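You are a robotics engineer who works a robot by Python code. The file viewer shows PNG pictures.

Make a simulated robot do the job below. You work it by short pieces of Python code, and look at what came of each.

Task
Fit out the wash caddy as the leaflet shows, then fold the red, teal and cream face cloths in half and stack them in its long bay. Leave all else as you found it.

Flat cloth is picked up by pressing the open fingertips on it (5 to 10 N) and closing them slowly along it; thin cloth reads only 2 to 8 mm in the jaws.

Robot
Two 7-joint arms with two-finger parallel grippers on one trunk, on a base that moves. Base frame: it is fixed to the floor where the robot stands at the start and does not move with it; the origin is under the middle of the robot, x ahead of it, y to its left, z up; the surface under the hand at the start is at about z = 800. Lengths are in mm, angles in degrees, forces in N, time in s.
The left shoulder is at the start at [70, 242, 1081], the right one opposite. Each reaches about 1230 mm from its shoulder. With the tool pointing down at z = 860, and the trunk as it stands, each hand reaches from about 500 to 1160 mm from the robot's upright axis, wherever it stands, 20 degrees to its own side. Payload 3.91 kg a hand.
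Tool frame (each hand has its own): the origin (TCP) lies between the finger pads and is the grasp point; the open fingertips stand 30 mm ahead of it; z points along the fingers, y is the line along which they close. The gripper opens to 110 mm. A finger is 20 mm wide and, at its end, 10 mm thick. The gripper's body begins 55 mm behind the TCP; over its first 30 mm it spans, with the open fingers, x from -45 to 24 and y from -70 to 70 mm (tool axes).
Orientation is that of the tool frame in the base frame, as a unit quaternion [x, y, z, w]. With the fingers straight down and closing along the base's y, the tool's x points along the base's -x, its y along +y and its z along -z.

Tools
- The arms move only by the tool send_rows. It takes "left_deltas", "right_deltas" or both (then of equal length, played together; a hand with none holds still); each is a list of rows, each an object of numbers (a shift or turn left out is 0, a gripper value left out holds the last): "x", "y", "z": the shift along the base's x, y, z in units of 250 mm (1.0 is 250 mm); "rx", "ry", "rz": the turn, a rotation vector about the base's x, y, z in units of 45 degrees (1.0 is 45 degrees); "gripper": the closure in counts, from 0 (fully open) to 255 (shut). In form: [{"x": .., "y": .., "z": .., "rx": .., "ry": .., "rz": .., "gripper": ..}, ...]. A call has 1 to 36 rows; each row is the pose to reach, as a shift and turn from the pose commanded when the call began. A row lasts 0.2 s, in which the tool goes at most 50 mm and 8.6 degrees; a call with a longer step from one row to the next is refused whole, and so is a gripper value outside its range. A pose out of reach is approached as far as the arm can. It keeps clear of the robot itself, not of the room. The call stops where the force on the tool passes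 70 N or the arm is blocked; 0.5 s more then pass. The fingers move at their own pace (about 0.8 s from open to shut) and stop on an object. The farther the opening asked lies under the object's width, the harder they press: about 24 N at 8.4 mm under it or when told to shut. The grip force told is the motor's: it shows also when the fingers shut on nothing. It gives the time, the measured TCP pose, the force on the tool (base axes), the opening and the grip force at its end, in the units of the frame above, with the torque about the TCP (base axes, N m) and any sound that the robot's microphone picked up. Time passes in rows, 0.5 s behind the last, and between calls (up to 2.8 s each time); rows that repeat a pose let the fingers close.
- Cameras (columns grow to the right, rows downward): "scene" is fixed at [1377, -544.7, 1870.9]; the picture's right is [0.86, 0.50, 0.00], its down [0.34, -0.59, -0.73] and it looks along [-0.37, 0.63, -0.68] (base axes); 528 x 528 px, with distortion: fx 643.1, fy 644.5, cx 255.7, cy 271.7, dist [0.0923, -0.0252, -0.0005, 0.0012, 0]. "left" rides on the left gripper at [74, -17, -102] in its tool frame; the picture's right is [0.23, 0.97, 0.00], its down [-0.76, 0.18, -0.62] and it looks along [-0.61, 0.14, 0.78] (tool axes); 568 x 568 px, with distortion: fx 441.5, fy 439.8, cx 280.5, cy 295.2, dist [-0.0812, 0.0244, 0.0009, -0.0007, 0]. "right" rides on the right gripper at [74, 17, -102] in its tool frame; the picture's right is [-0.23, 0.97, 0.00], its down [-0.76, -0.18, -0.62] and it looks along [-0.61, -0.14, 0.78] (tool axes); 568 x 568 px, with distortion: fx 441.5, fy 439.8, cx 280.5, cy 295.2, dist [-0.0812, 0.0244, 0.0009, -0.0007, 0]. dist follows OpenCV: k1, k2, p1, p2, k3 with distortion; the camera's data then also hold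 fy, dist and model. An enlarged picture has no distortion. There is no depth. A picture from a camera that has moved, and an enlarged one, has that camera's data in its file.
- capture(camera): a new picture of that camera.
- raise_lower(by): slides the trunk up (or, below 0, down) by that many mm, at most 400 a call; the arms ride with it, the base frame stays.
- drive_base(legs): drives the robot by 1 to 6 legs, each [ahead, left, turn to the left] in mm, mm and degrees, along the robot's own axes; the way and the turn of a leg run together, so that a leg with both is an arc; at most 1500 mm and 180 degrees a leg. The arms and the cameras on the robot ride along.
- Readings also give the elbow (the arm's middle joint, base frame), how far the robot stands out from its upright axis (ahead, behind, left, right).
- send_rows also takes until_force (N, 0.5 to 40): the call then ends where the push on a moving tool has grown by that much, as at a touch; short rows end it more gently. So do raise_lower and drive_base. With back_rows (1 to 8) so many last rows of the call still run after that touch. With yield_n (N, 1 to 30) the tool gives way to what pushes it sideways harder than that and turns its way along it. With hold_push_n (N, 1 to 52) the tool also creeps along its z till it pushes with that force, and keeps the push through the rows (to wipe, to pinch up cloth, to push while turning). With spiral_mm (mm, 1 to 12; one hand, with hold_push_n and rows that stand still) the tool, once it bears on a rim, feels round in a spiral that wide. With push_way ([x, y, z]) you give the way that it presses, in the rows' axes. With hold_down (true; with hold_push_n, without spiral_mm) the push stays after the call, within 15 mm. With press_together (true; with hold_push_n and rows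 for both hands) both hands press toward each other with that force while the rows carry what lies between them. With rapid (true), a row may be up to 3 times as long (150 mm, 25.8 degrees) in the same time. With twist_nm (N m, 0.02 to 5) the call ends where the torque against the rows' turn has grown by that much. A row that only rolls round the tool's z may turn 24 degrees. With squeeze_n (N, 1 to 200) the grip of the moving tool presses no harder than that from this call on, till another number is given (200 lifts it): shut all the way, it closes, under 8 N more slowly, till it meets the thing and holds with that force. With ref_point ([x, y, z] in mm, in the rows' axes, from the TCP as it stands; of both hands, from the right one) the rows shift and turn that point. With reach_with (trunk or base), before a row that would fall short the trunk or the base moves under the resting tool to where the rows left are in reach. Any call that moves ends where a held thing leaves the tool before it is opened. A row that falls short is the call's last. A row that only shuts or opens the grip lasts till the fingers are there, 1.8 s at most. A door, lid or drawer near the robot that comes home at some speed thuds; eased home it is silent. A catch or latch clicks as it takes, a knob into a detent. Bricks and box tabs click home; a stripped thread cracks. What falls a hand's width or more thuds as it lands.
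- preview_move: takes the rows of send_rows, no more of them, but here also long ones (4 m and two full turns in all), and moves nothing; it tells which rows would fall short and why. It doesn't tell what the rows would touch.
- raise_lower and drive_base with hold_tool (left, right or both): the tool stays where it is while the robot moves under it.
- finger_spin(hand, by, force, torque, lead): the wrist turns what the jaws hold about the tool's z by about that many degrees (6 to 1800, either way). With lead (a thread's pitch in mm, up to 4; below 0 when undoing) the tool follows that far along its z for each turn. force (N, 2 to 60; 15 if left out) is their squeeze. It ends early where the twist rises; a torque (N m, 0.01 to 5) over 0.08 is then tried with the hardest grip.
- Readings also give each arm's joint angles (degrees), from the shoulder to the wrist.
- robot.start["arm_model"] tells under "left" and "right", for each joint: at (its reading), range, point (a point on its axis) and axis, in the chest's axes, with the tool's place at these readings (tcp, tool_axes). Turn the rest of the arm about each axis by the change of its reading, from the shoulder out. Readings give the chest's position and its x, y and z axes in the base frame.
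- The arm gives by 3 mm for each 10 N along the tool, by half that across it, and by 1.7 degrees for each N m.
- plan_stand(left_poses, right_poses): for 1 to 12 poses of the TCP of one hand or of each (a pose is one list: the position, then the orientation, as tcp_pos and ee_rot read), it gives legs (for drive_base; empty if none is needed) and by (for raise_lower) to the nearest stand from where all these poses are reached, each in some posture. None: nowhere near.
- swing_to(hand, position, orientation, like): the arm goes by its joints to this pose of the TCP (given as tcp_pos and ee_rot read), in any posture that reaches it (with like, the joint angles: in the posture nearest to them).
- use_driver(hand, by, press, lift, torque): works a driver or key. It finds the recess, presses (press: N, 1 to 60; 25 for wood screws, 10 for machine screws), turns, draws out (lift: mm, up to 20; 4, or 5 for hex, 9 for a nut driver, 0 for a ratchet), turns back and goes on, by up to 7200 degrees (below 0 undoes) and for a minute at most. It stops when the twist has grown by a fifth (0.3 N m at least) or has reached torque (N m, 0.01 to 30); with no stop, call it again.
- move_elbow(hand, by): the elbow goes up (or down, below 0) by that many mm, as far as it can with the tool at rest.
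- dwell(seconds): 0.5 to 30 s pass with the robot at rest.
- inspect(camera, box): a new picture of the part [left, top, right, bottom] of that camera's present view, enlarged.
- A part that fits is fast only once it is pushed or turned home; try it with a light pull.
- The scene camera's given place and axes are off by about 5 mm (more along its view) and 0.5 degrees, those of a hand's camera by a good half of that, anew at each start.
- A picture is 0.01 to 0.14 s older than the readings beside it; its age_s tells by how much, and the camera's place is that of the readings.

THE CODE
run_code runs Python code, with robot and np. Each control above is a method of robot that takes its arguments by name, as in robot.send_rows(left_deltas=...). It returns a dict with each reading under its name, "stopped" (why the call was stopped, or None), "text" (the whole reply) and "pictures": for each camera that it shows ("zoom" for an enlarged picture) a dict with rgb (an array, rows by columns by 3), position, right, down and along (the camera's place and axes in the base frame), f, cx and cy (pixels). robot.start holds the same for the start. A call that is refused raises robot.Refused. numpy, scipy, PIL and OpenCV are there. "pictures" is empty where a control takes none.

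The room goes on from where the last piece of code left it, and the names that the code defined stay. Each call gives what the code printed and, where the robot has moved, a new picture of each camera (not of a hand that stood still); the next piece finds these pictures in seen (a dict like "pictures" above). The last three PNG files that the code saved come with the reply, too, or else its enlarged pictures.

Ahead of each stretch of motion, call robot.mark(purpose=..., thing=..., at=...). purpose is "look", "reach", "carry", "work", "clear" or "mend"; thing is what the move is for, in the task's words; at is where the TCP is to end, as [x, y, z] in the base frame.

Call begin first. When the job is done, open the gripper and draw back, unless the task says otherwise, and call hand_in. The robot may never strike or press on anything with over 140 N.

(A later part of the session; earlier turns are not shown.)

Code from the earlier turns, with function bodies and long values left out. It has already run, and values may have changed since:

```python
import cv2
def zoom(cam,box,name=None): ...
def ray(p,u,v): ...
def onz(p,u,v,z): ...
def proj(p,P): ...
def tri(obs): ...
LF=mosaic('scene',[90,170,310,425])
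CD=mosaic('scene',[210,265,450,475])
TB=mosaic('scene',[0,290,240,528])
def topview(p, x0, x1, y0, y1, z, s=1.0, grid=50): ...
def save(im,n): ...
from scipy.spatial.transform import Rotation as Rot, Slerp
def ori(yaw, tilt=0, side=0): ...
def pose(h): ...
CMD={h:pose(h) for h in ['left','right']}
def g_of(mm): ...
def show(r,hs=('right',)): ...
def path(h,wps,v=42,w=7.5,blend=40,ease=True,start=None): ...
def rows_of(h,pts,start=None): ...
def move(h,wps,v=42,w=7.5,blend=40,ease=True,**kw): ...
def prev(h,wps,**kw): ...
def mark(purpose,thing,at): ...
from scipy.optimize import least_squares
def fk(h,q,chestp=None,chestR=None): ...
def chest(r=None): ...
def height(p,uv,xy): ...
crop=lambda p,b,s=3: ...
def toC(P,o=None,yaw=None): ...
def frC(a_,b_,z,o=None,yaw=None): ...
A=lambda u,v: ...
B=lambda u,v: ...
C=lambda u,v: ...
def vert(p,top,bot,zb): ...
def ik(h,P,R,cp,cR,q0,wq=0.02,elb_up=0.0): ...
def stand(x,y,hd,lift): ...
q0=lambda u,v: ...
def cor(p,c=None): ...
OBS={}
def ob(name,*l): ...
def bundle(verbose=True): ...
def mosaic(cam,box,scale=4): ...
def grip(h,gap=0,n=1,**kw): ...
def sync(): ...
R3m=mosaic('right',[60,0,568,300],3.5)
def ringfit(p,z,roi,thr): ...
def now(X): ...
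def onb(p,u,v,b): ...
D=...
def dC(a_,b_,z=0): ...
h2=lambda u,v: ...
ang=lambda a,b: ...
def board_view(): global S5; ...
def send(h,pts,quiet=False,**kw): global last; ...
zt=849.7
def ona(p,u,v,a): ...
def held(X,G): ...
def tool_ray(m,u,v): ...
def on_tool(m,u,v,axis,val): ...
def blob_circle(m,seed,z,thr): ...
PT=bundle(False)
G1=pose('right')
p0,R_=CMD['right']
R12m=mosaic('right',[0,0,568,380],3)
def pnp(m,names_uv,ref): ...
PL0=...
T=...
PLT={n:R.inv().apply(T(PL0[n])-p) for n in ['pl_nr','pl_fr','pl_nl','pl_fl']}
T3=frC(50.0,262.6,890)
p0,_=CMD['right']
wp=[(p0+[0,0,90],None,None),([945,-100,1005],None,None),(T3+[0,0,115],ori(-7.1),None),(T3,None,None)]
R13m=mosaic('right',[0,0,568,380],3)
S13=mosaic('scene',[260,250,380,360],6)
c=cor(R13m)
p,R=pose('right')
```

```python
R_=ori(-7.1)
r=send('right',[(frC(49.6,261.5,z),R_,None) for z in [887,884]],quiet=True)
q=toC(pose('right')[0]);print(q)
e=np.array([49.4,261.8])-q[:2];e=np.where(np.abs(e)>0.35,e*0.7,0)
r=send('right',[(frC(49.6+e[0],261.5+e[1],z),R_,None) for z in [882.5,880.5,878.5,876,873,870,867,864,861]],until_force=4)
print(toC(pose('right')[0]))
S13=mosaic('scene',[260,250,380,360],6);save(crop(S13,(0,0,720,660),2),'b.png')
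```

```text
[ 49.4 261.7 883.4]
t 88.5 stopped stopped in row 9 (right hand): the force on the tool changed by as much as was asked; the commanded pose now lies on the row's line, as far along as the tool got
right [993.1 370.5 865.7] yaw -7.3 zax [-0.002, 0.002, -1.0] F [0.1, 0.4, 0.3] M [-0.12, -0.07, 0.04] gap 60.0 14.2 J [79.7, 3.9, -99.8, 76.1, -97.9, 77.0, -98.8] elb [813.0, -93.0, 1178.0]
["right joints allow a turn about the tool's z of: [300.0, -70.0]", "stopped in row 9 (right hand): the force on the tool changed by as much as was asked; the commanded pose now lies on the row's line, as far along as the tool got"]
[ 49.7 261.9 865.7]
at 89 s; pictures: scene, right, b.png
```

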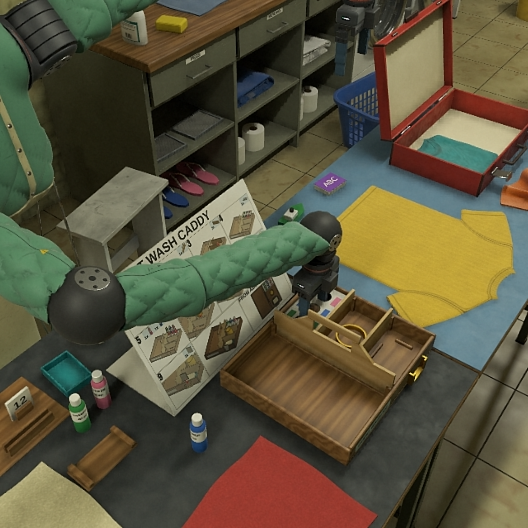

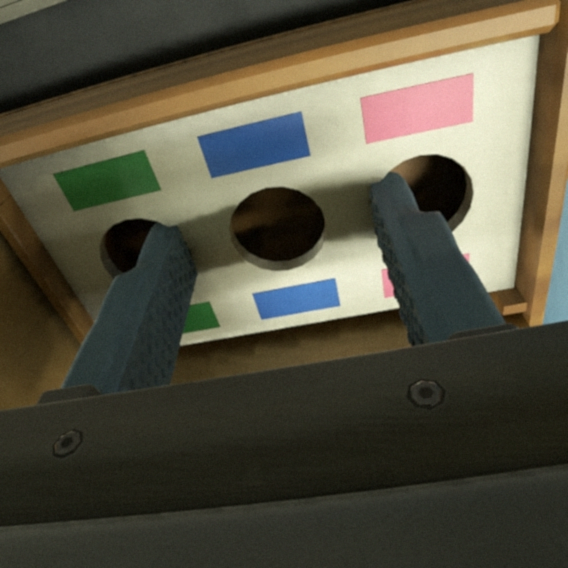

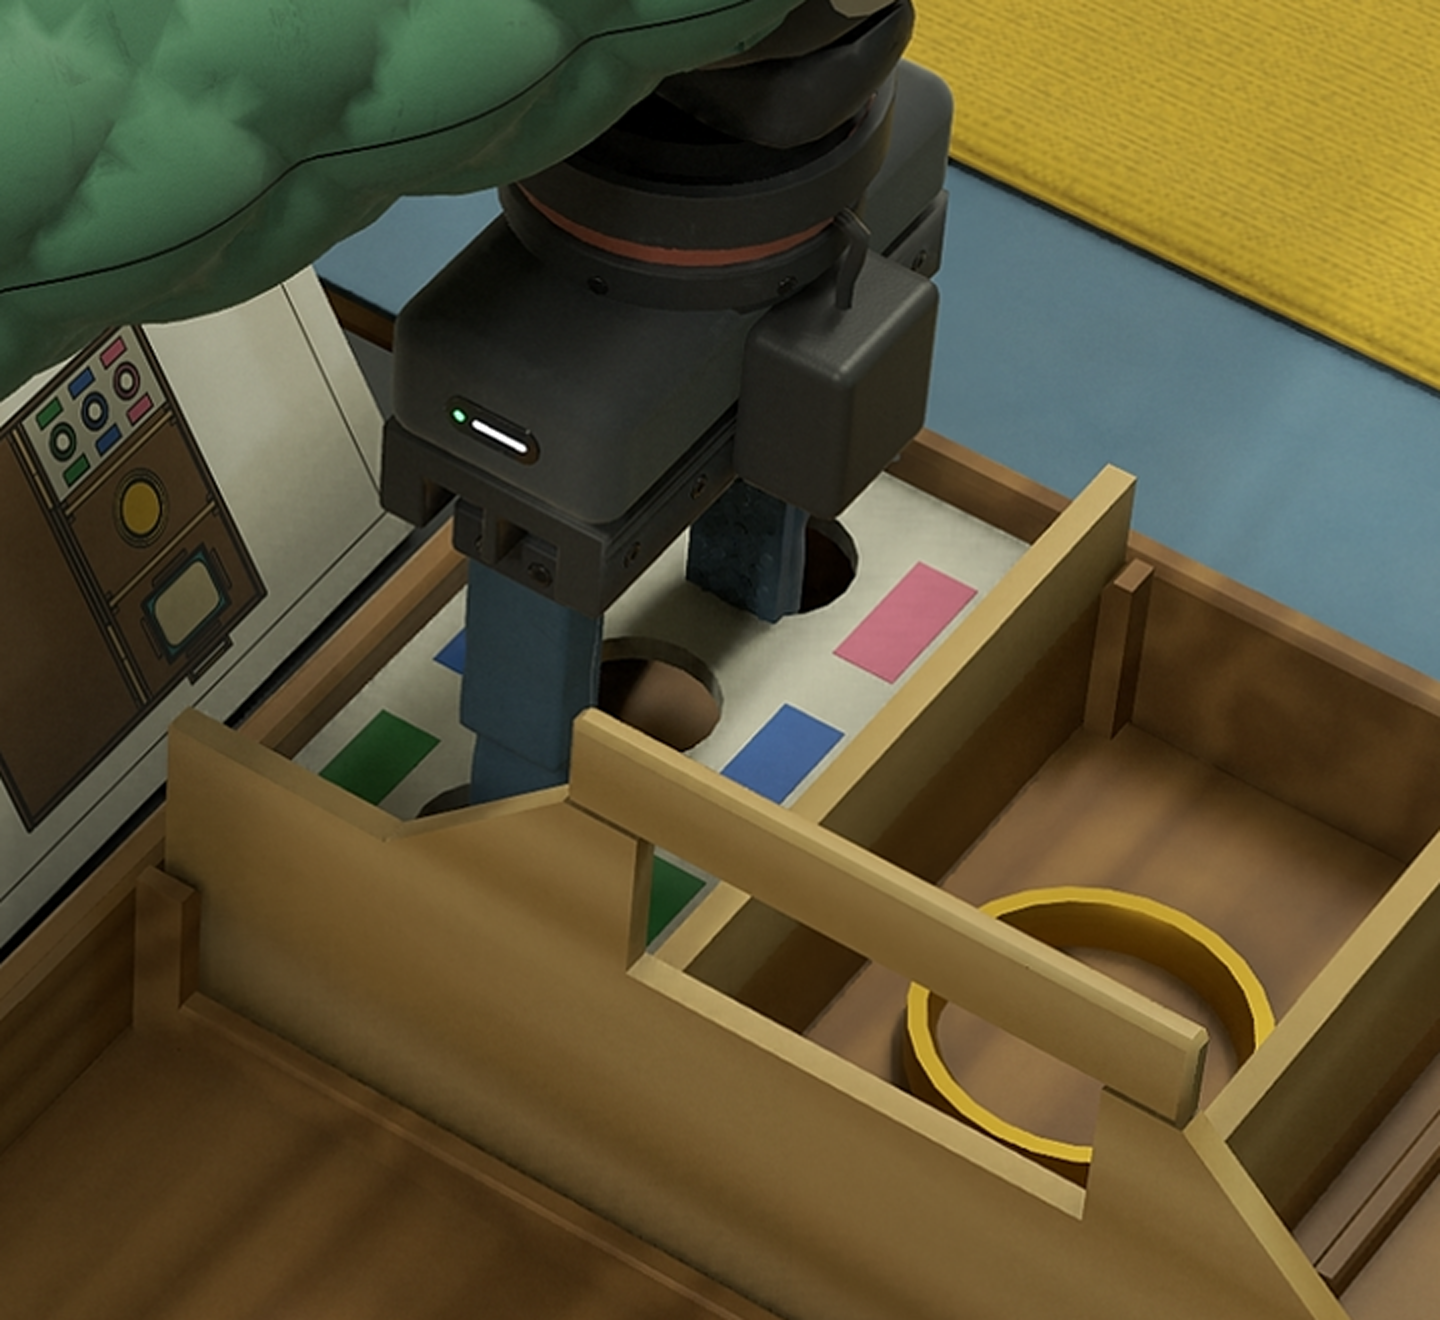

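```python
def boxpts(x,y,z,n=5):
    g=np.meshgrid(np.linspace(*x,n),np.linspace(*y,2*n),np.linspace(*z,n));return np.stack([a.ravel() for a in g],1)
def hand_pts(h,gap):
    s=1 if h=='right' else -1;th=np.linspace(0,2*np.pi,16)
    P=[boxpts((-10,10),(gap/2,gap/2+15),(-55,30),3),boxpts((-10,10),(-gap/2-15,-gap/2),(-55,30),3),boxpts((-24,24),(-70,70),(-110,-55)),boxpts((-45,-24),(-20,20),(-100,-55),3),
       boxpts((55,100),(17*s-24,17*s+24),(-135,-85),3),boxpts((30,60),(-20,20),(-140,-110),3)]
    for z,rad in [(-115,44),(-140,46),(-165,50),(-190,55),(-215,50)]:P.append(np.stack([rad*np.cos(th),rad*np.sin(th),np.full(16,z)],1))
    return np.vstack(P)
LA=onz(cor(LF),511,1470,803);LB=onz(cor(LF),1232,738,803);e=(LB-LA)/np.linalg.norm(LB-LA)
o,d=ray(cor(LF),57,708);LT=o+d*((LA-o)@e)/(d@e);print(LA,LB,LT)
def leaf_d(P):
    u=LT-LA;L=np.linalg.norm(u);u=u/L;W=np.linalg.norm(LB-LA);q=P-LA
    s=np.clip(q@e,0,W);t=np.clip(q@u,0,L);return np.linalg.norm(q-s[:,None]*e-t[:,None]*u,axis=1)-4
def clear(h,p,R,gap=50): return leaf_d(R.apply(hand_pts(h,gap))+p).min()
def gp(axis_pt,R,along=15): return np.array(axis_pt)-R.as_matrix()[:,2]*along
BP={k:np.array([*PT[k+'cap'][:2],862.0]) for k in ['pink','green','blue']};print(BP)
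for yaw,tl in [(45,0),(45,15),(55,15),(30,15),(40,20)]:
    R=ori(yaw,tl);print(yaw,tl,clear('right',gp(BP['pink'],R),R),clear('right',gp(BP['pink'],R)+[0,0,80],R),clear('right',gp(frC(50,308,870),R),R))
for yaw in [-97,-60,-30]:
    R=ori(yaw);print('green',yaw,clear('right',gp(BP['green'],R),R),clear('right',gp(BP['green'],R)+[0,0,80],R))
p0,R_=CMD['right'];RP=ori(48,15);GP=gp(BP['pink'],RP);zt_=RP.as_matrix()[:,2]
wp=[(p0+[0,0,135],None,None),([930,-90,1040],ori(15,5),52),(GP-zt_*85+[30,-35,25],RP,None),(GP-zt_*75,RP,None)]
pts=path('right',wp,v=[38,46,42,30],blend=[45,80,25]);print([int(clear('right',q,R)) for q,R,g in pts])
prev('right',wp)
```

```text
[873.5   9.9 803. ] [920.9 428.2 803. ] [ 724.3   26.8 1064.5]
{'pink': array([732.8, -32.7, 862. ]), 'green': array([733.5, -94.4, 862. ]), 'blue': array([951.1, -17.1, 862. ])}
45 0 4.9370550252739225 6.787256719025713 59.45788165836176
45 15 43.927438802289295 23.20010414946994 39.1248527958716
55 15 46.31190237477715 25.457556669989877 51.13360559510811
30 15 36.694232241265865 23.085878105718844 26.556208022206533
40 20 52.18767790407245 28.42058565402519 25.319582247583966
green -97 15.650132055939075 15.647799278122772
green -60 28.729914407061727 11.276762150420753
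green -30 43.648496900080225 41.67527883252905
[60, 79, 97, 114, 116, 115, 114, 113, 112, 112, 111, 111, 114, 118, 104, 82, 60, 52, 61, 47, 43]
21 every row is in reach
at 89 s; pictures: scene
```

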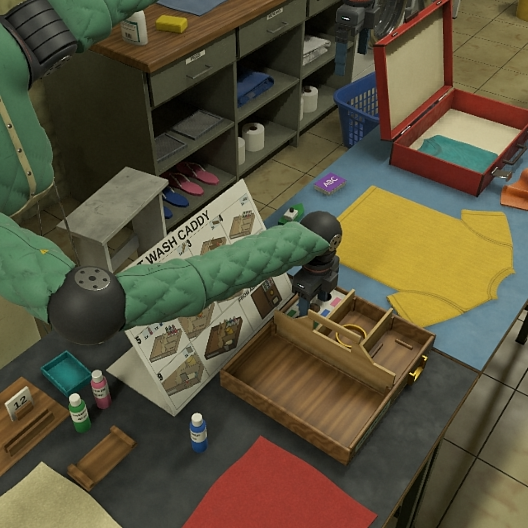

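```python
mark('clear','bottle plate',p0+[0,0,130])
r=send('right',[(p0,R_,79)],quiet=True)
mark('reach','pink bottle',GP)
wp=[(p0+[0,0,25],None,None),(p0+[0,0,135],None,None),([930,-90,1040],ori(15,5),54),(GP-zt_*85+[30,-35,25],RP,None),(GP-zt_*75,RP,None)]
r=move('right',wp,v=[20,38,46,42,30],blend=[0,45,80,25])
R14m=mosaic('right',[0,0,568,380],3);save(R14m,'a.png')
S14=mosaic('scene',[260,260,440,420],6);save(S14,'b.png')
```

```text
t 94.6 stopped None
right [717.9 -50.5 948.6] yaw 48.0 zax [0.169, 0.19, -0.967] F [0.0, -0.1, -0.2] M [0.03, 0.01, 0.0] gap 54.0 0.1 J [80.7, 63.9, -102.0, 140.5, -116.8, 67.7, -147.1] elb [546.0, -562.0, 1230.0]
["right joints allow a turn about the tool's z of: [330.0, -40.0]"]
at 95 s; pictures: scene, right, a.png, b.png
```

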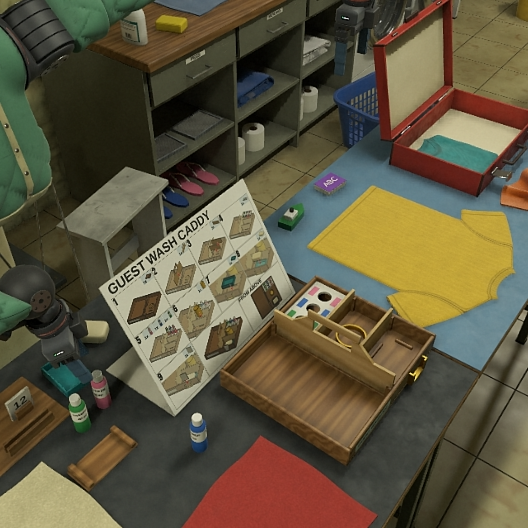

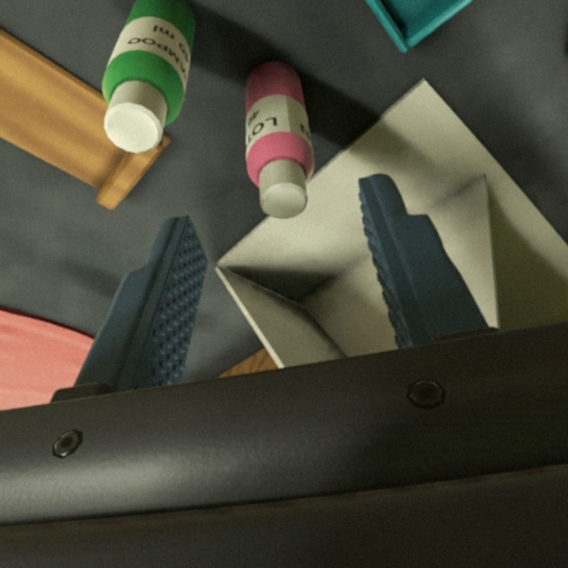

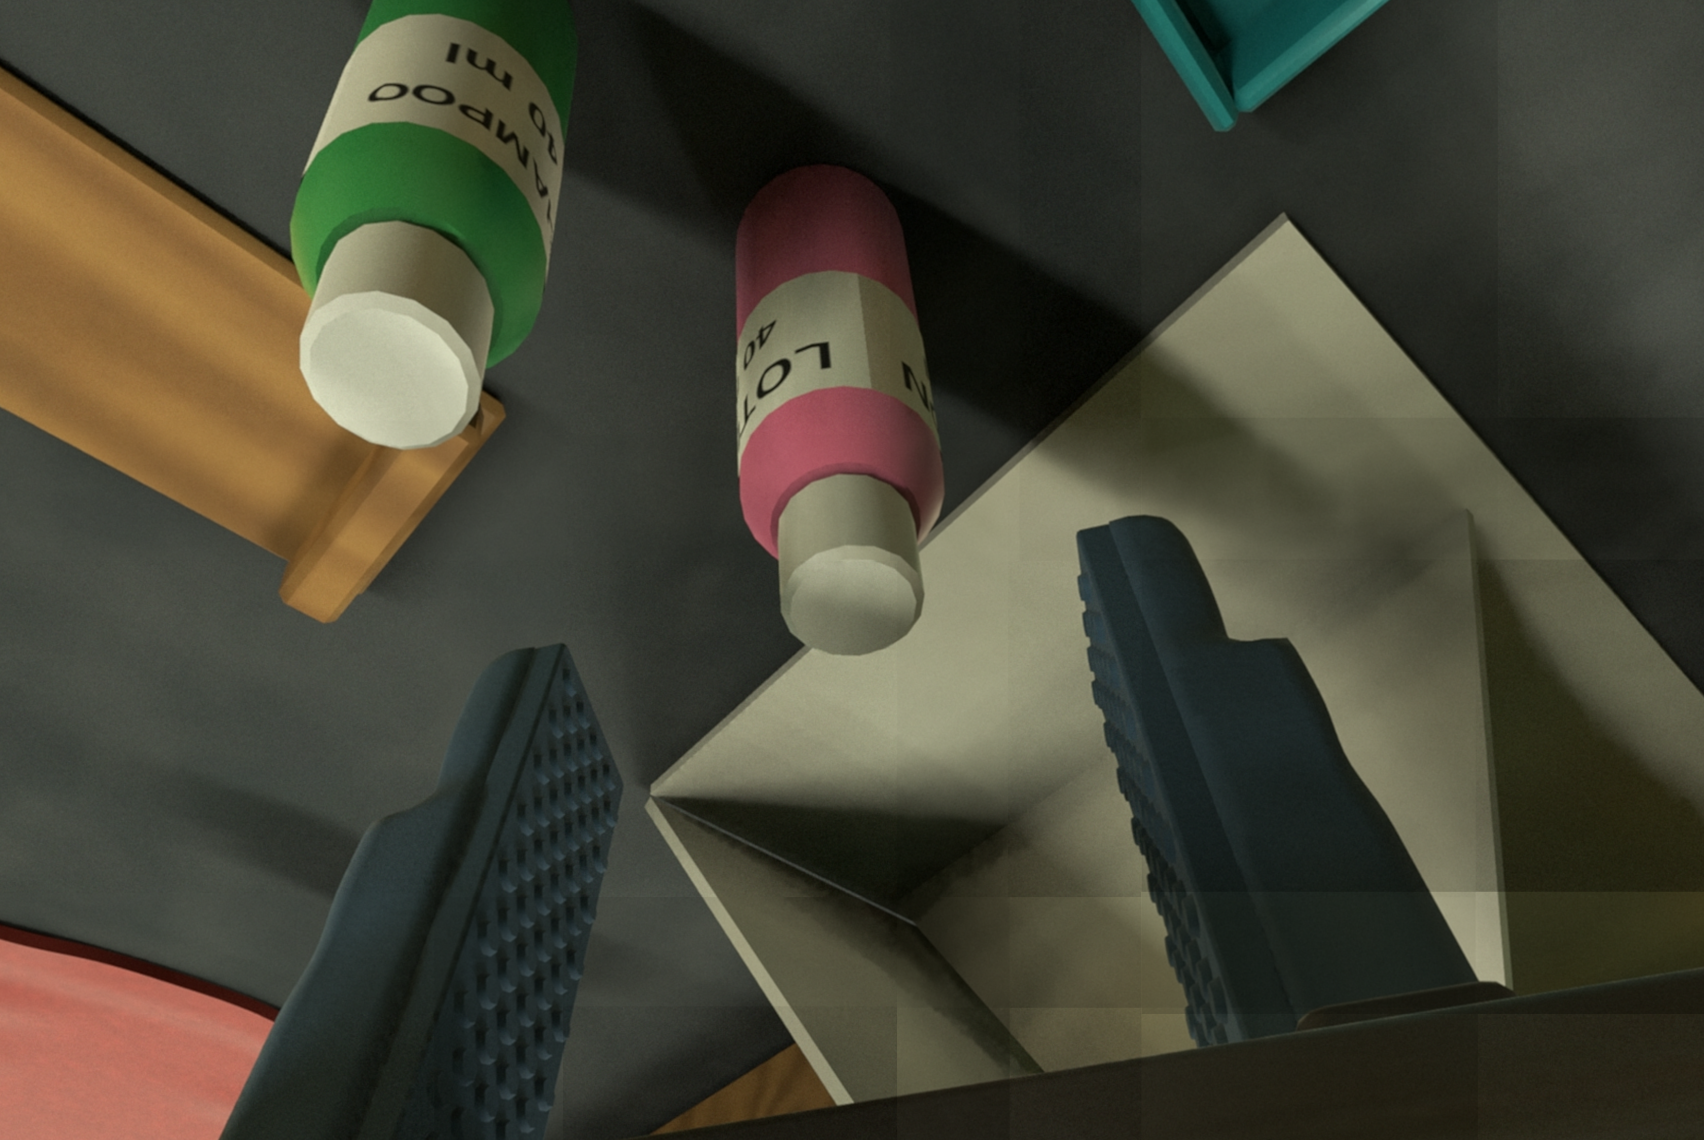

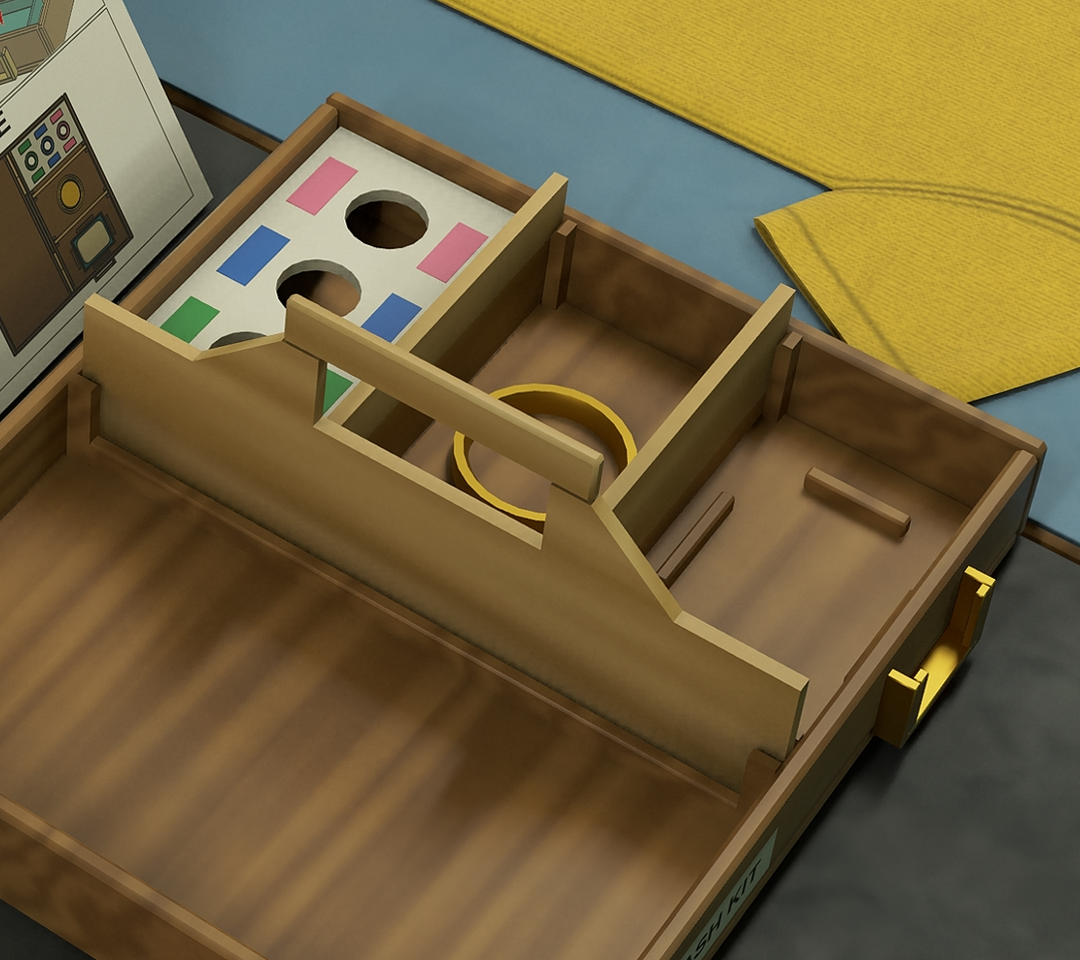

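```python
def circ(m,pts,z):
    P=np.array([onz(cor(m),u,v,z) for u,v in pts]);s=least_squares(lambda x:np.hypot(P[:,0]-x[0],P[:,1]-x[1])-x[2],[P[:,0].mean(),P[:,1].mean(),15]);return s.x
print(circ(R14m,[(790,603),(850,556),(916,604),(855,653)],892),circ(R14m,[(310,360),(378,304),(469,385),(405,446)],892))
ob('pinkcap',(R14m,852,604));ob('greencap',(R14m,389,372));ob('lfb',(R14m,1286,218));PT=bundle(False)
for n in ['pinkcap','greencap','lfb']:print(n,PT[n],tri([(cor(p),u,v) for p,u,v in OBS[n]])[1])
h=blob_circle(S14,(387,220),842.2,lambda im:im[...,2]<110);print(h,toC(h[0]))
BP={k:np.array([*PT[k+'cap'][:2],862.0]) for k in ['pink','green','blue']}
GP=gp(BP['pink'],RP)
r=move('right',[(GP+[0.3,0,0],RP,None)],v=25)
r=grip('right',0,squeeze_n=12)
G1=pose('right')
```

```text
[733.9 -31.8   8.4] [734.7 -94.2   8.5]
scene [2.46, -1.41, 2.59, -0.26, -0.0, 0.12]
left [0.0, -0.46, -2.88, 0.01, 0.07, -0.06]
right [1.33, 1.19, 4.08, -0.01, -0.1, -0.1]
pinkcap [732.9 -32.7 893.1] [0.4, 0.6, 0.2]
greencap [733.6 -94.5 892.9] [0.5, 0.4, 0.2]
lfb [683.2  31.  802.5] [0.2, 0.3, 0.1]
(array([999.1, 416. ,  15.3]), array([-0.3,  0.2])) [ 50.  307.8  15.3]
t 96.0 stopped None
right [731.  -36.3 876.5] yaw 48.0 zax [0.169, 0.19, -0.967] F [-0.2, 0.3, 0.0] M [-0.03, -0.02, -0.01] gap 54.0 0.2 J [75.8, 59.8, -105.3, 135.4, -124.2, 63.8, -145.2] elb [571.0, -542.0, 1197.0]
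["right joints allow a turn about the tool's z of: [360.0, -30.0]"]
t 97.7 stopped None
right [730.8 -36.1 876.7] yaw 47.8 zax [0.166, 0.193, -0.967] F [0.4, 0.1, -0.3] M [0.0, -0.03, 0.0] gap 28.0 11.1 J [75.7, 59.9, -105.2, 135.4, -123.9, 63.5, -145.4] elb [571.0, -542.0, 1197.0]
["right joints allow a turn about the tool's z of: [360.0, -30.0]"]
at 98 s; pictures: scene, right
```

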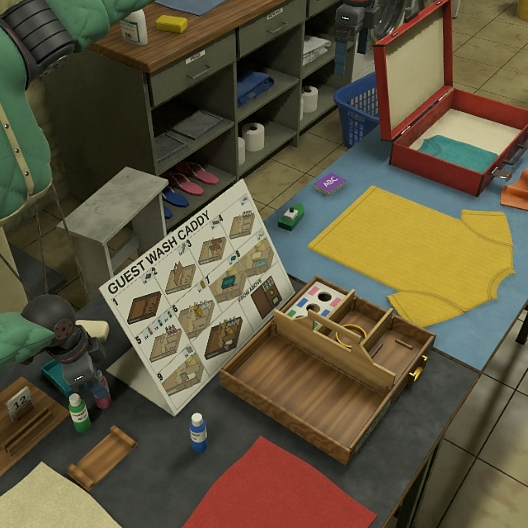

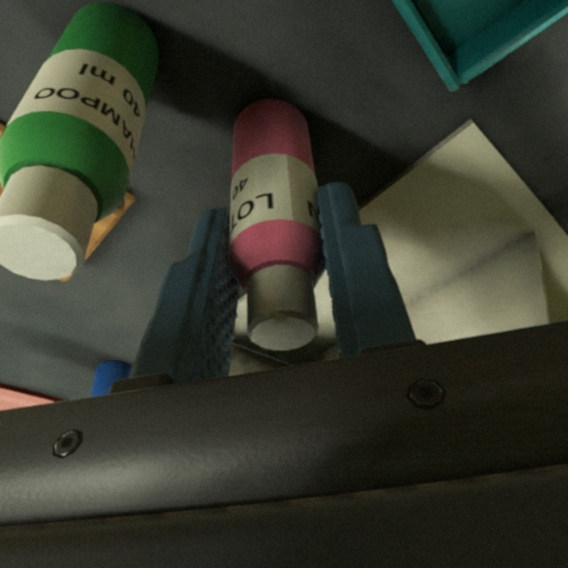

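```python
def bottle_in_tool(k,G):
    b=G[1].inv().apply(np.array([*PT[k+'cap'][:2],802.3])-G[0]);t=G[1].inv().apply(np.array([*PT[k+'cap'][:2],893])-G[0])
    m=(b[1]*0.35+t[1]*0.65);b[1]-=m;t[1]-=m;return b,t
bb,bt=bottle_in_tool('pink',G1);print(bb,bt)
HOLE=dict(pink=(49.9,308.1),blue=(49.9,262.1),green=(49.9,216.1))
RI=ori(48,15)
TI=frC(*HOLE['pink'],851)-RI.apply(bb)
p0,_=CMD['right']
wp=[(p0+[-8,-22,118],None,None),([900,-120,1030],None,None),(TI+[-10,-120,115],None,None),(TI+[0,0,95],RI,None),(TI,None,None)]
pts=path('right',wp,v=[32,44,46,40,28],blend=[25,80,40,40]);print([int(clear('right',q,R)) for q,R,g in pts]);print([tuple(toC(q+R.apply(bb)).round()) for q,R,g in pts[-11:]])
mark('carry','pink bottle',TI-[0,0,41])
r=send('right',pts)
R15m=mosaic('right',[60,0,500,380],4);save(R15m,'a.png')
S15=mosaic('scene',[280,240,370,340],6);save(crop(S15,(0,0,540,600),2),'b.png')
p,R=pose('right');print(toC(p+R.apply(bb)),toC(p+R.apply(bt)))
```

```text
[15.1 -0.4 73. ] [ -8.    0.2 -14.8]
[42, 40, 39, 43, 41, 58, 87, 111, 113, 108, 111, 101, 105, 109, 113, 117, 120, 119, 115, 108, 95, 81, 68, 62]
[(np.float64(43.0), np.float64(44.0), np.float64(962.0)), (np.float64(47.0), np.float64(89.0), np.float64(964.0)), (np.float64(50.0), np.float64(133.0), np.float64(965.0)), (np.float64(53.0), np.float64(178.0), np.float64(965.0)), (np.float64(54.0), np.float64(218.0), np.float64(961.0)), (np.float64(52.0), np.float64(256.0), np.float64(955.0)), (np.float64(51.0), np.float64(293.0), np.float64(943.0)), (np.float64(50.0), np.float64(307.0), np.float64(918.0)), (np.float64(50.0), np.float64(308.0), np.float64(891.0)), (np.float64(50.0), np.float64(308.0), np.float64(863.0)), (np.float64(50.0), np.float64(308.0), np.float64(851.0))]
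t 103.5 stopped None
right [995.9 413.1 924.9] yaw 48.0 zax [0.171, 0.191, -0.967] F [-0.1, 0.0, -0.4] M [0.01, 0.0, -0.01] gap 28.0 11.0 J [83.0, 5.0, -98.7, 82.3, -104.3, 66.8, -147.2] elb [818.0, -103.0, 1208.0]
["right joints allow a turn about the tool's z of: [350.0, -20.0]"]
[ 49.8 307.6 850.5] [ 49.3 307.8 941.2]
at 104 s; pictures: scene, right, a.png, b.png
```

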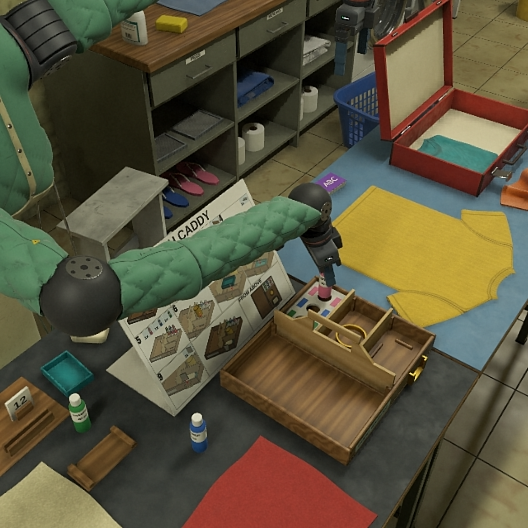

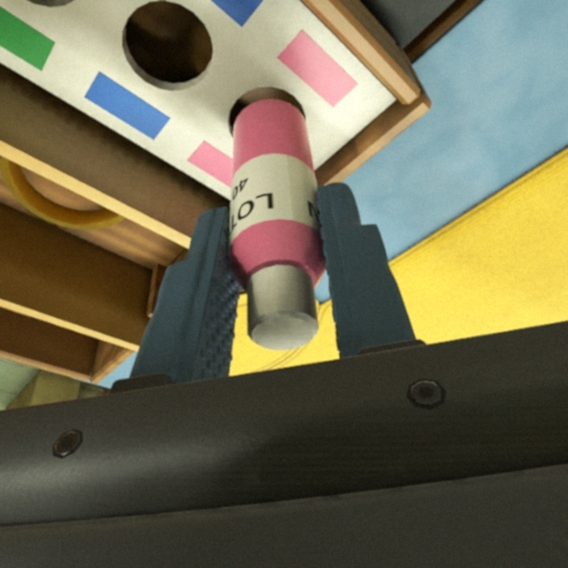

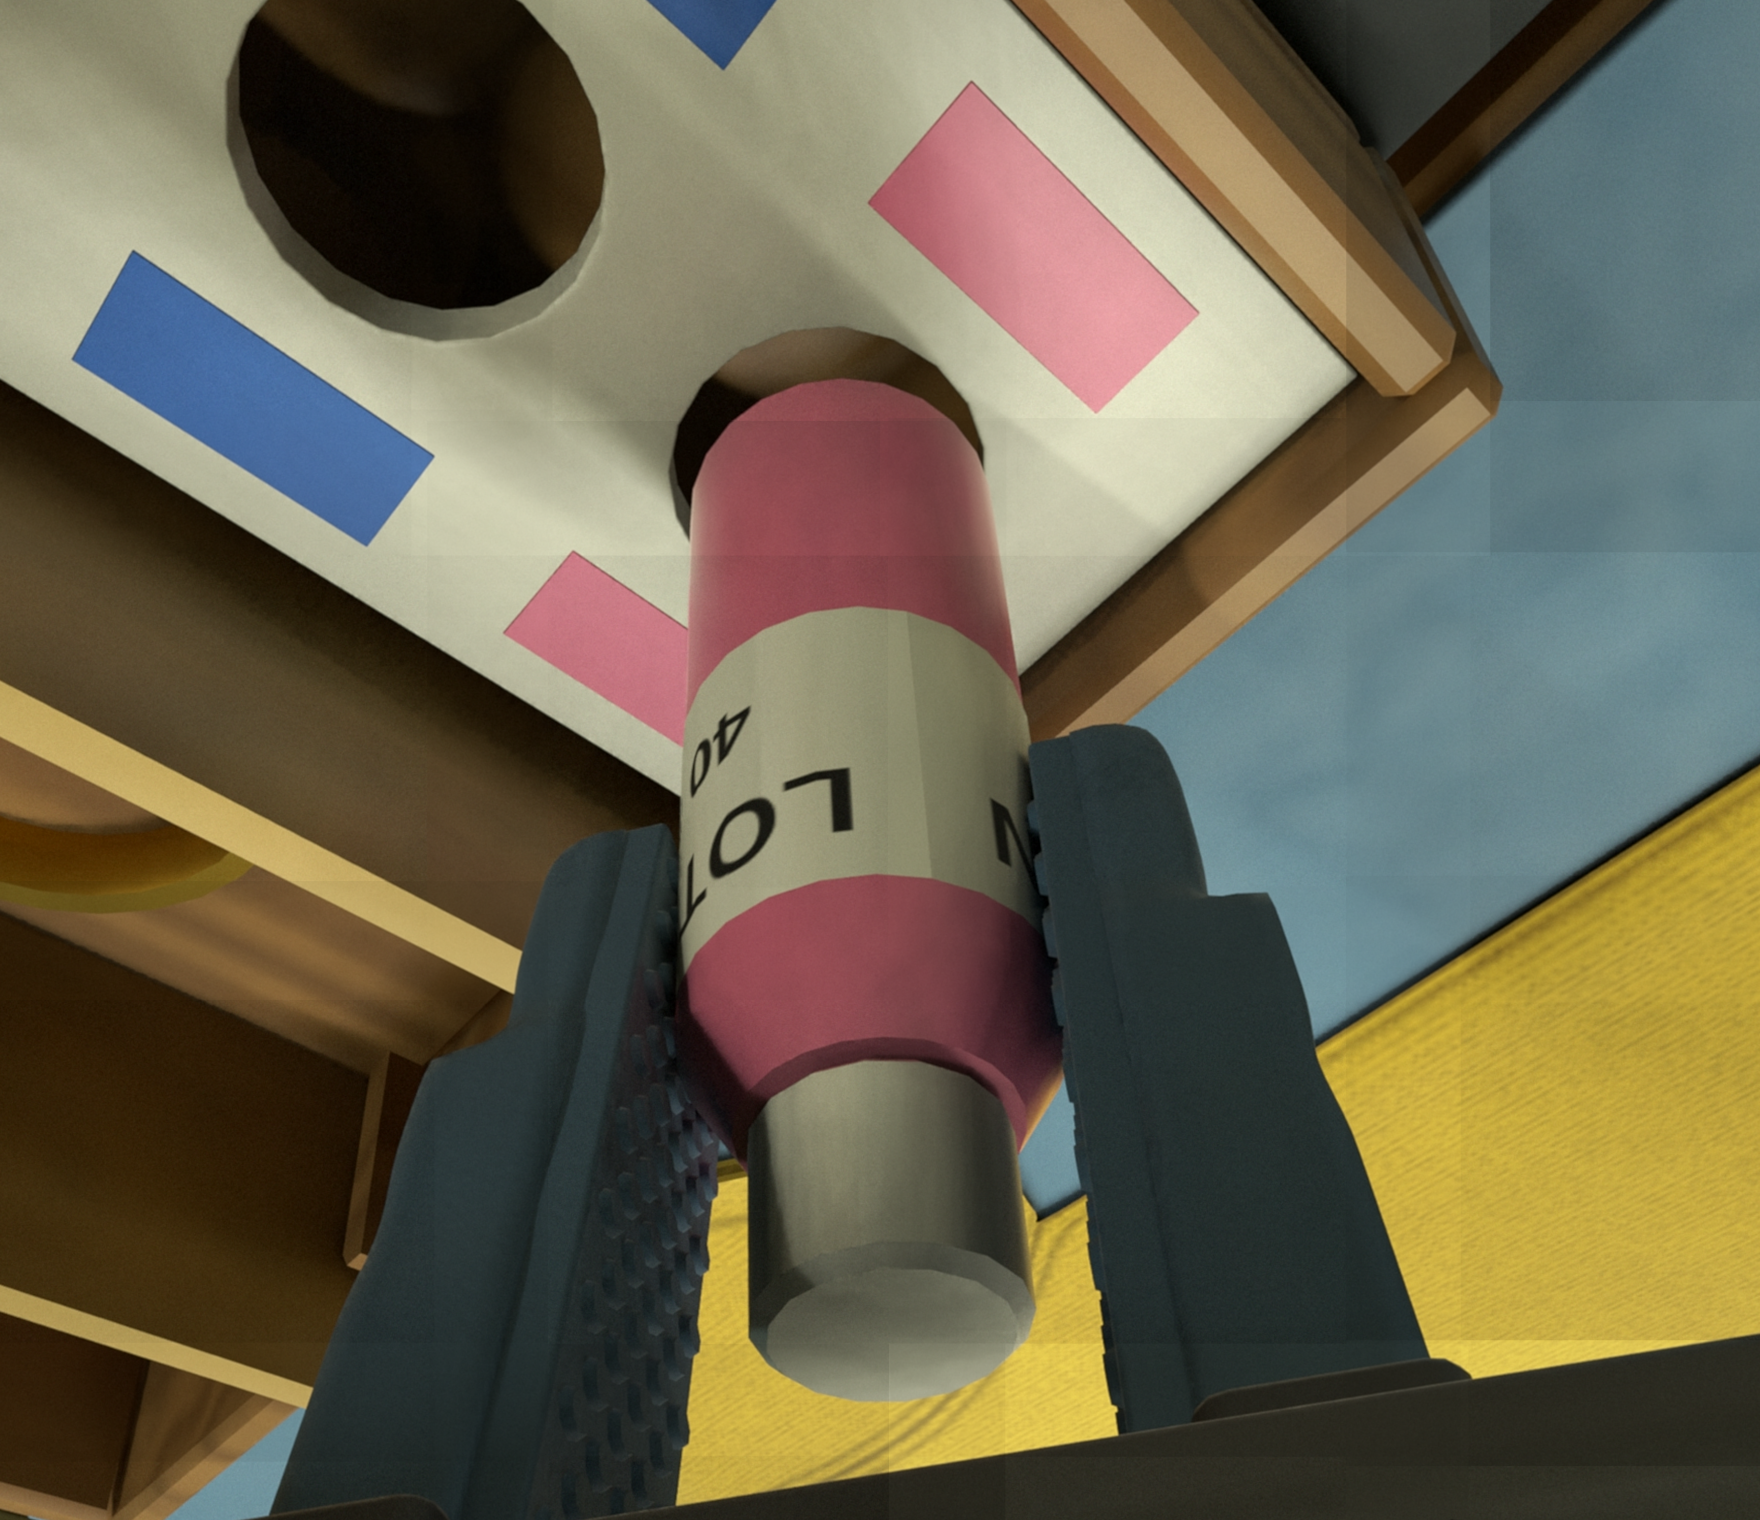

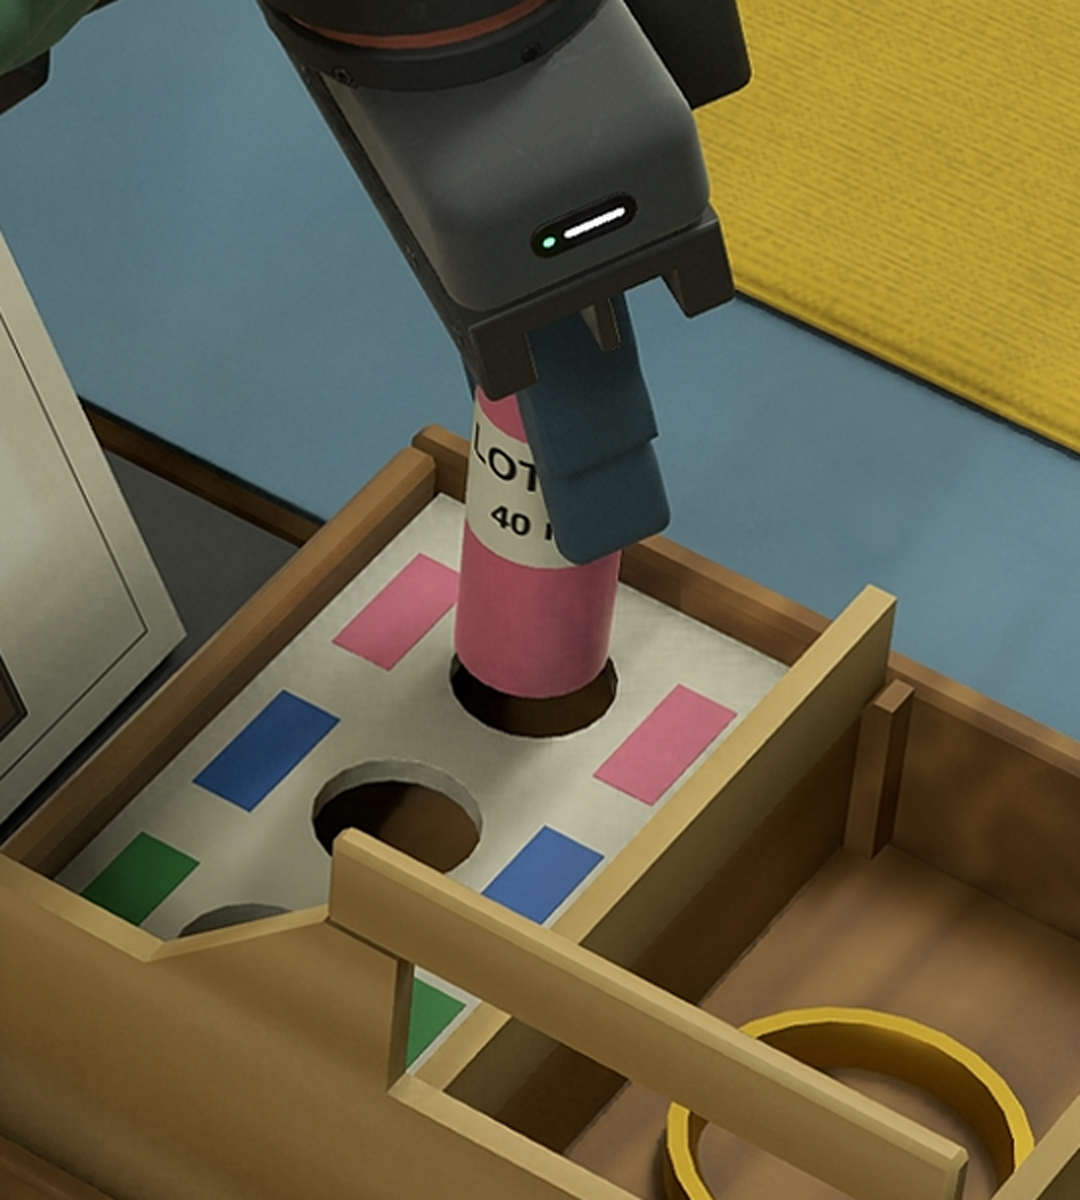

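```python
cC=lambda x:(toC([x[0],x[1],0])[:2],round(float(x[2]),1))
print('hole',cC(circ(R15m,[(670,470),(697,386),(793,330),(840,326),(928,355),(984,448)],842.2)),'mid',cC(circ(R15m,[(226,100),(270,250),(440,342),(605,175),(560,300)],842.2)))
for z in [850,851,852]:
    print(z,'foot hand',cC(circ(R15m,[(697,480),(722,434),(758,400),(836,379),(880,383),(950,420),(978,458)],z)),'foot scene',cC(circ(S15,[h2(*q) for q in [(456,648),(470,675),(500,692),(540,698),(580,688),(607,660)]],z)))
```

```text
hole (array([ 50. , 307.8]), 15.8) mid (array([ 50.4, 261.8]), 15.7)
850 foot hand (array([ 49.1, 308.2]), 14.4) foot scene (array([ 48.5, 308.3]), 14.3)
851 foot hand (array([ 48.6, 307.7]), 14.3) foot scene (array([ 49. , 307.5]), 14.3)
852 foot hand (array([ 48.2, 307.3]), 14.2) foot scene (array([ 49.5, 306.6]), 14.3)
at 104 s; pictures: none, as the robot has not moved
```

```python
p0,R_=CMD['right']
r=send('right',[(p0+dC(1.1,-0.3,-dz),R_,None) for dz in [3,6,10,15,20,25,30,35,39,42,45,47]],until_force=5)
p,R=pose('right');print(toC(p+R.apply(bb)))
```

```text
t 106.2 stopped stopped in row 11 (right hand): the force on the tool changed by as much as was asked; the commanded pose now lies on the row's line, as far along as the tool got
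right [997.1 412.8 886.2] yaw 48.0 zax [0.171, 0.191, -0.967] F [-0.2, 0.6, 0.1] M [-0.02, -0.01, -0.01] gap 28.0 10.9 J [80.9, 4.4, -100.1, 80.5, -105.8, 64.7, -147.6] elb [815.0, -98.0, 1187.0]
["right joints allow a turn about the tool's z of: [350.0, -20.0]", "stopped in row 11 (right hand): the force on the tool changed by as much as was asked; the commanded pose now lies on the row's line, as far along as the tool got"]
[ 51.1 307.5 811.8]
at 106 s; pictures: scene, right
```

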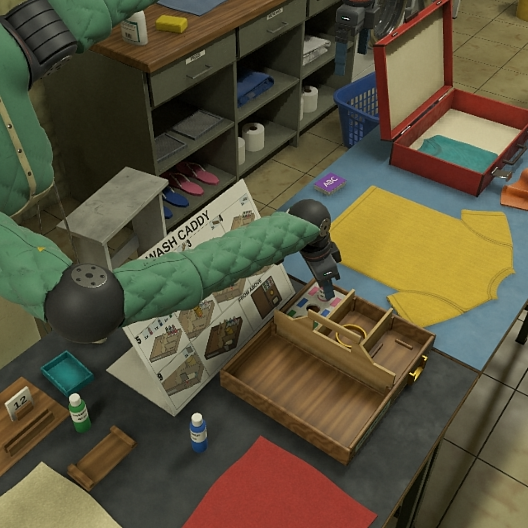

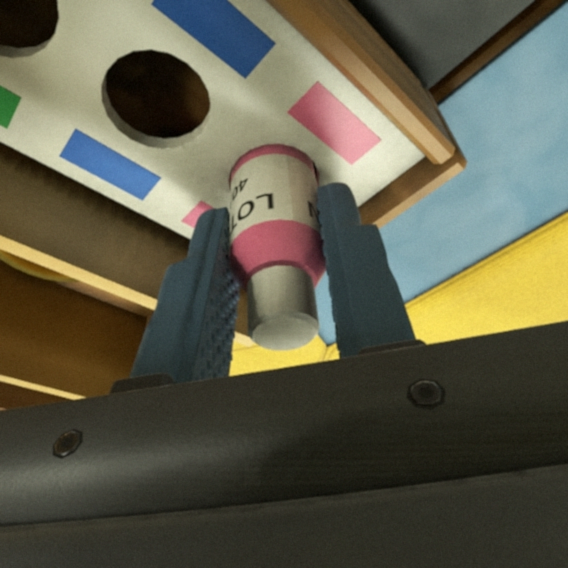

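```python
p0,R_=CMD['right']
mark('clear','pink bottle',p0+[0,0,110])
r=send('right',[(p0,R_,46)],quiet=True)
RB=ori(48);GB=gp(BP['blue'],RB)
mark('reach','blue bottle',GB)
wp=[(p0+[-5,-6,120],None,None),(GB+[0,0,135],RB,50),(GB+[0,0,70],None,None)]
pts=path('right',wp,v=[35,46,30],blend=[40,40]);print([int(clear('right',q,R)) for q,R,g in pts])
r=send('right',pts)
R16m=mosaic('right',[130,0,430,300],4);save(R16m,'a.png')
```

```text
[52, 67, 83, 97, 104, 107, 110, 113, 117, 119, 119, 120, 120, 109, 95, 89]
t 110.9 stopped None
right [951.1 -18.  947.8] yaw 48.0 zax [-0.005, 0.002, -1.0] F [-0.1, 0.4, -0.1] M [-0.05, -0.01, 0.0] gap 50.0 0.1 J [87.9, 44.0, -101.9, 107.0, -95.5, 77.4, -164.2] elb [694.0, -442.0, 1254.0]
["right joints allow a turn about the tool's z of: [340.0, 0.0]"]
at 111 s; pictures: scene, right, a.png
```

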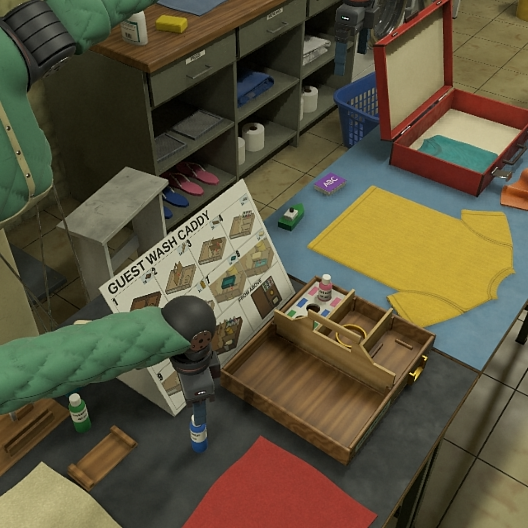

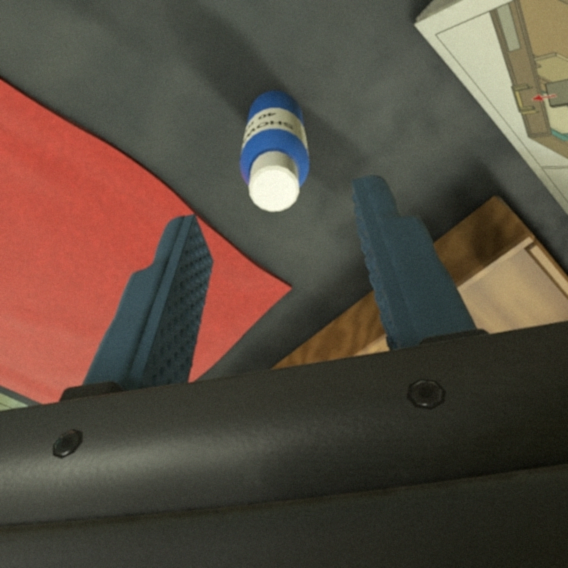

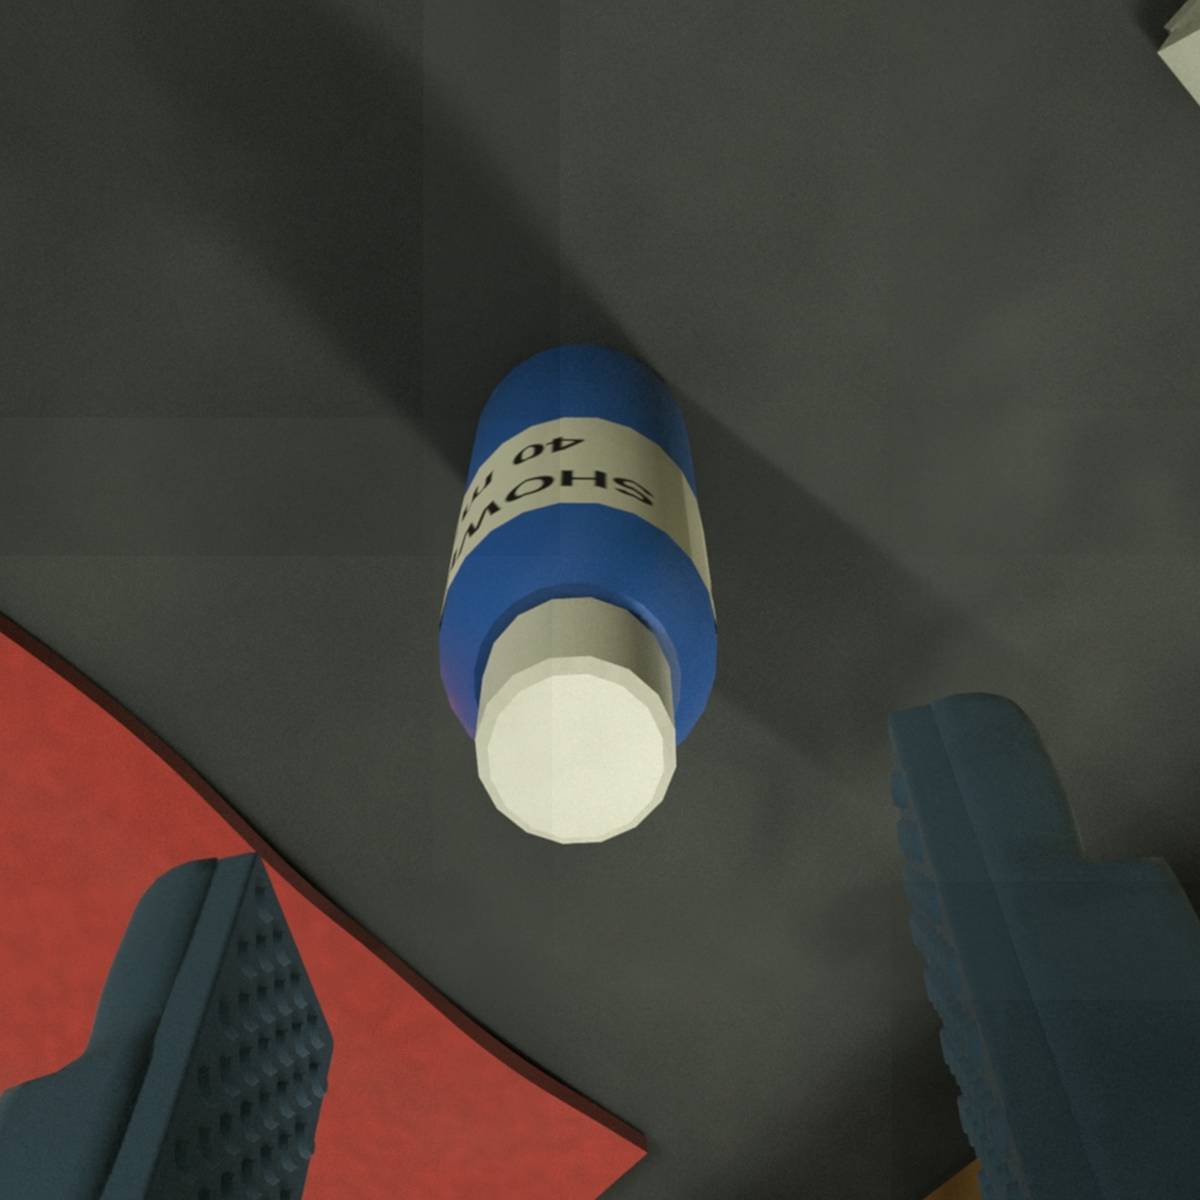

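```python
x=circ(R16m,[(488,755),(575,673),(663,750),(578,839),(515,815),(640,812)],893);print(x)
PT['bluecap']=np.array([x[0],x[1],893]);BP['blue'][:2]=x[:2];RB=ori(45);GB=gp(BP['blue'],RB)
r=move('right',[(GB+[0.2,0.2,0],RB,None)],v=26)
r=grip('right',0,squeeze_n=12)
G1=pose('right');bb,bt=bottle_in_tool('blue',G1);print(bb,bt)
RI=ori(46);TI=frC(50.2,261.8,851)-RI.apply(bb);p0,_=CMD['right']
wp=[(p0+[0,10,155],None,None),(TI+[-8,-70,112],RI,None),(TI+[0,0,100],RI,None),(TI,None,None)]
pts=path('right',wp,v=[35,46,35,28],blend=[60,25,30]);print([int(clear('right',q,R)) for q,R,g in pts]);print([toC(q+R.apply(bb)).round().tolist() for q,R,g in pts[-10:]])
mark('carry','blue bottle',TI-[0,0,40])
r=send('right',pts)
R15m=mosaic('right',[100,0,460,300],4);save(R15m,'a.png')
S15=mosaic('scene',[270,250,360,350],6);save(crop(S15,(0,0,540,600),2),'b.png')
p,R=pose('right');print(toC(p+R.apply(bb)),toC(p+R.apply(bt)))
```

```text
[952.4 -18.5   8.3]
t 112.0 stopped None
right [952.5 -19.  877.9] yaw 45.0 zax [-0.009, 0.001, -1.0] F [-0.4, 0.6, 0.0] M [-0.09, -0.05, 0.0] gap 50.0 0.0 J [83.2, 42.7, -103.4, 104.2, -99.5, 73.7, -161.7] elb [698.0, -433.0, 1219.0]
["right joints allow a turn about the tool's z of: [340.0, -10.0]"]
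t 113.7 stopped None
right [951.8 -18.9 877.9] yaw 45.1 zax [-0.006, -0.0, -1.0] F [0.1, 0.3, -0.2] M [-0.04, 0.01, 0.01] gap 28.0 11.4 J [83.2, 42.7, -103.4, 104.3, -99.6, 73.8, -161.6] elb [698.0, -433.0, 1218.0]
["right joints allow a turn about the tool's z of: [340.0, -10.0]"]
[-1.1 -0.2 75.6] [ -0.7   0.1 -15.1]
[65, 82, 100, 116, 129, 132, 132, 132, 132, 132, 132, 130, 124, 111, 97, 83, 77]
[[54.0, 48.0, 960.0], [53.0, 94.0, 961.0], [52.0, 140.0, 962.0], [51.0, 186.0, 962.0], [51.0, 222.0, 958.0], [50.0, 254.0, 946.0], [50.0, 262.0, 919.0], [50.0, 262.0, 892.0], [50.0, 262.0, 864.0], [50.0, 262.0, 851.0]]
t 117.6 stopped None
right [992.1 369.4 926.6] yaw 46.2 zax [0.0, 0.0, -1.0] F [-0.2, 0.2, -0.4] M [-0.01, -0.03, 0.01] gap 28.0 11.6 J [84.7, 4.7, -99.8, 79.0, -93.7, 78.5, -151.0] elb [820.0, -100.0, 1224.0]
["right joints allow a turn about the tool's z of: [320.0, -20.0]"]
[ 49.7 261.4 851. ] [ 49.1 261.2 941.7]
at 118 s; pictures: scene, right, a.png, b.png
```

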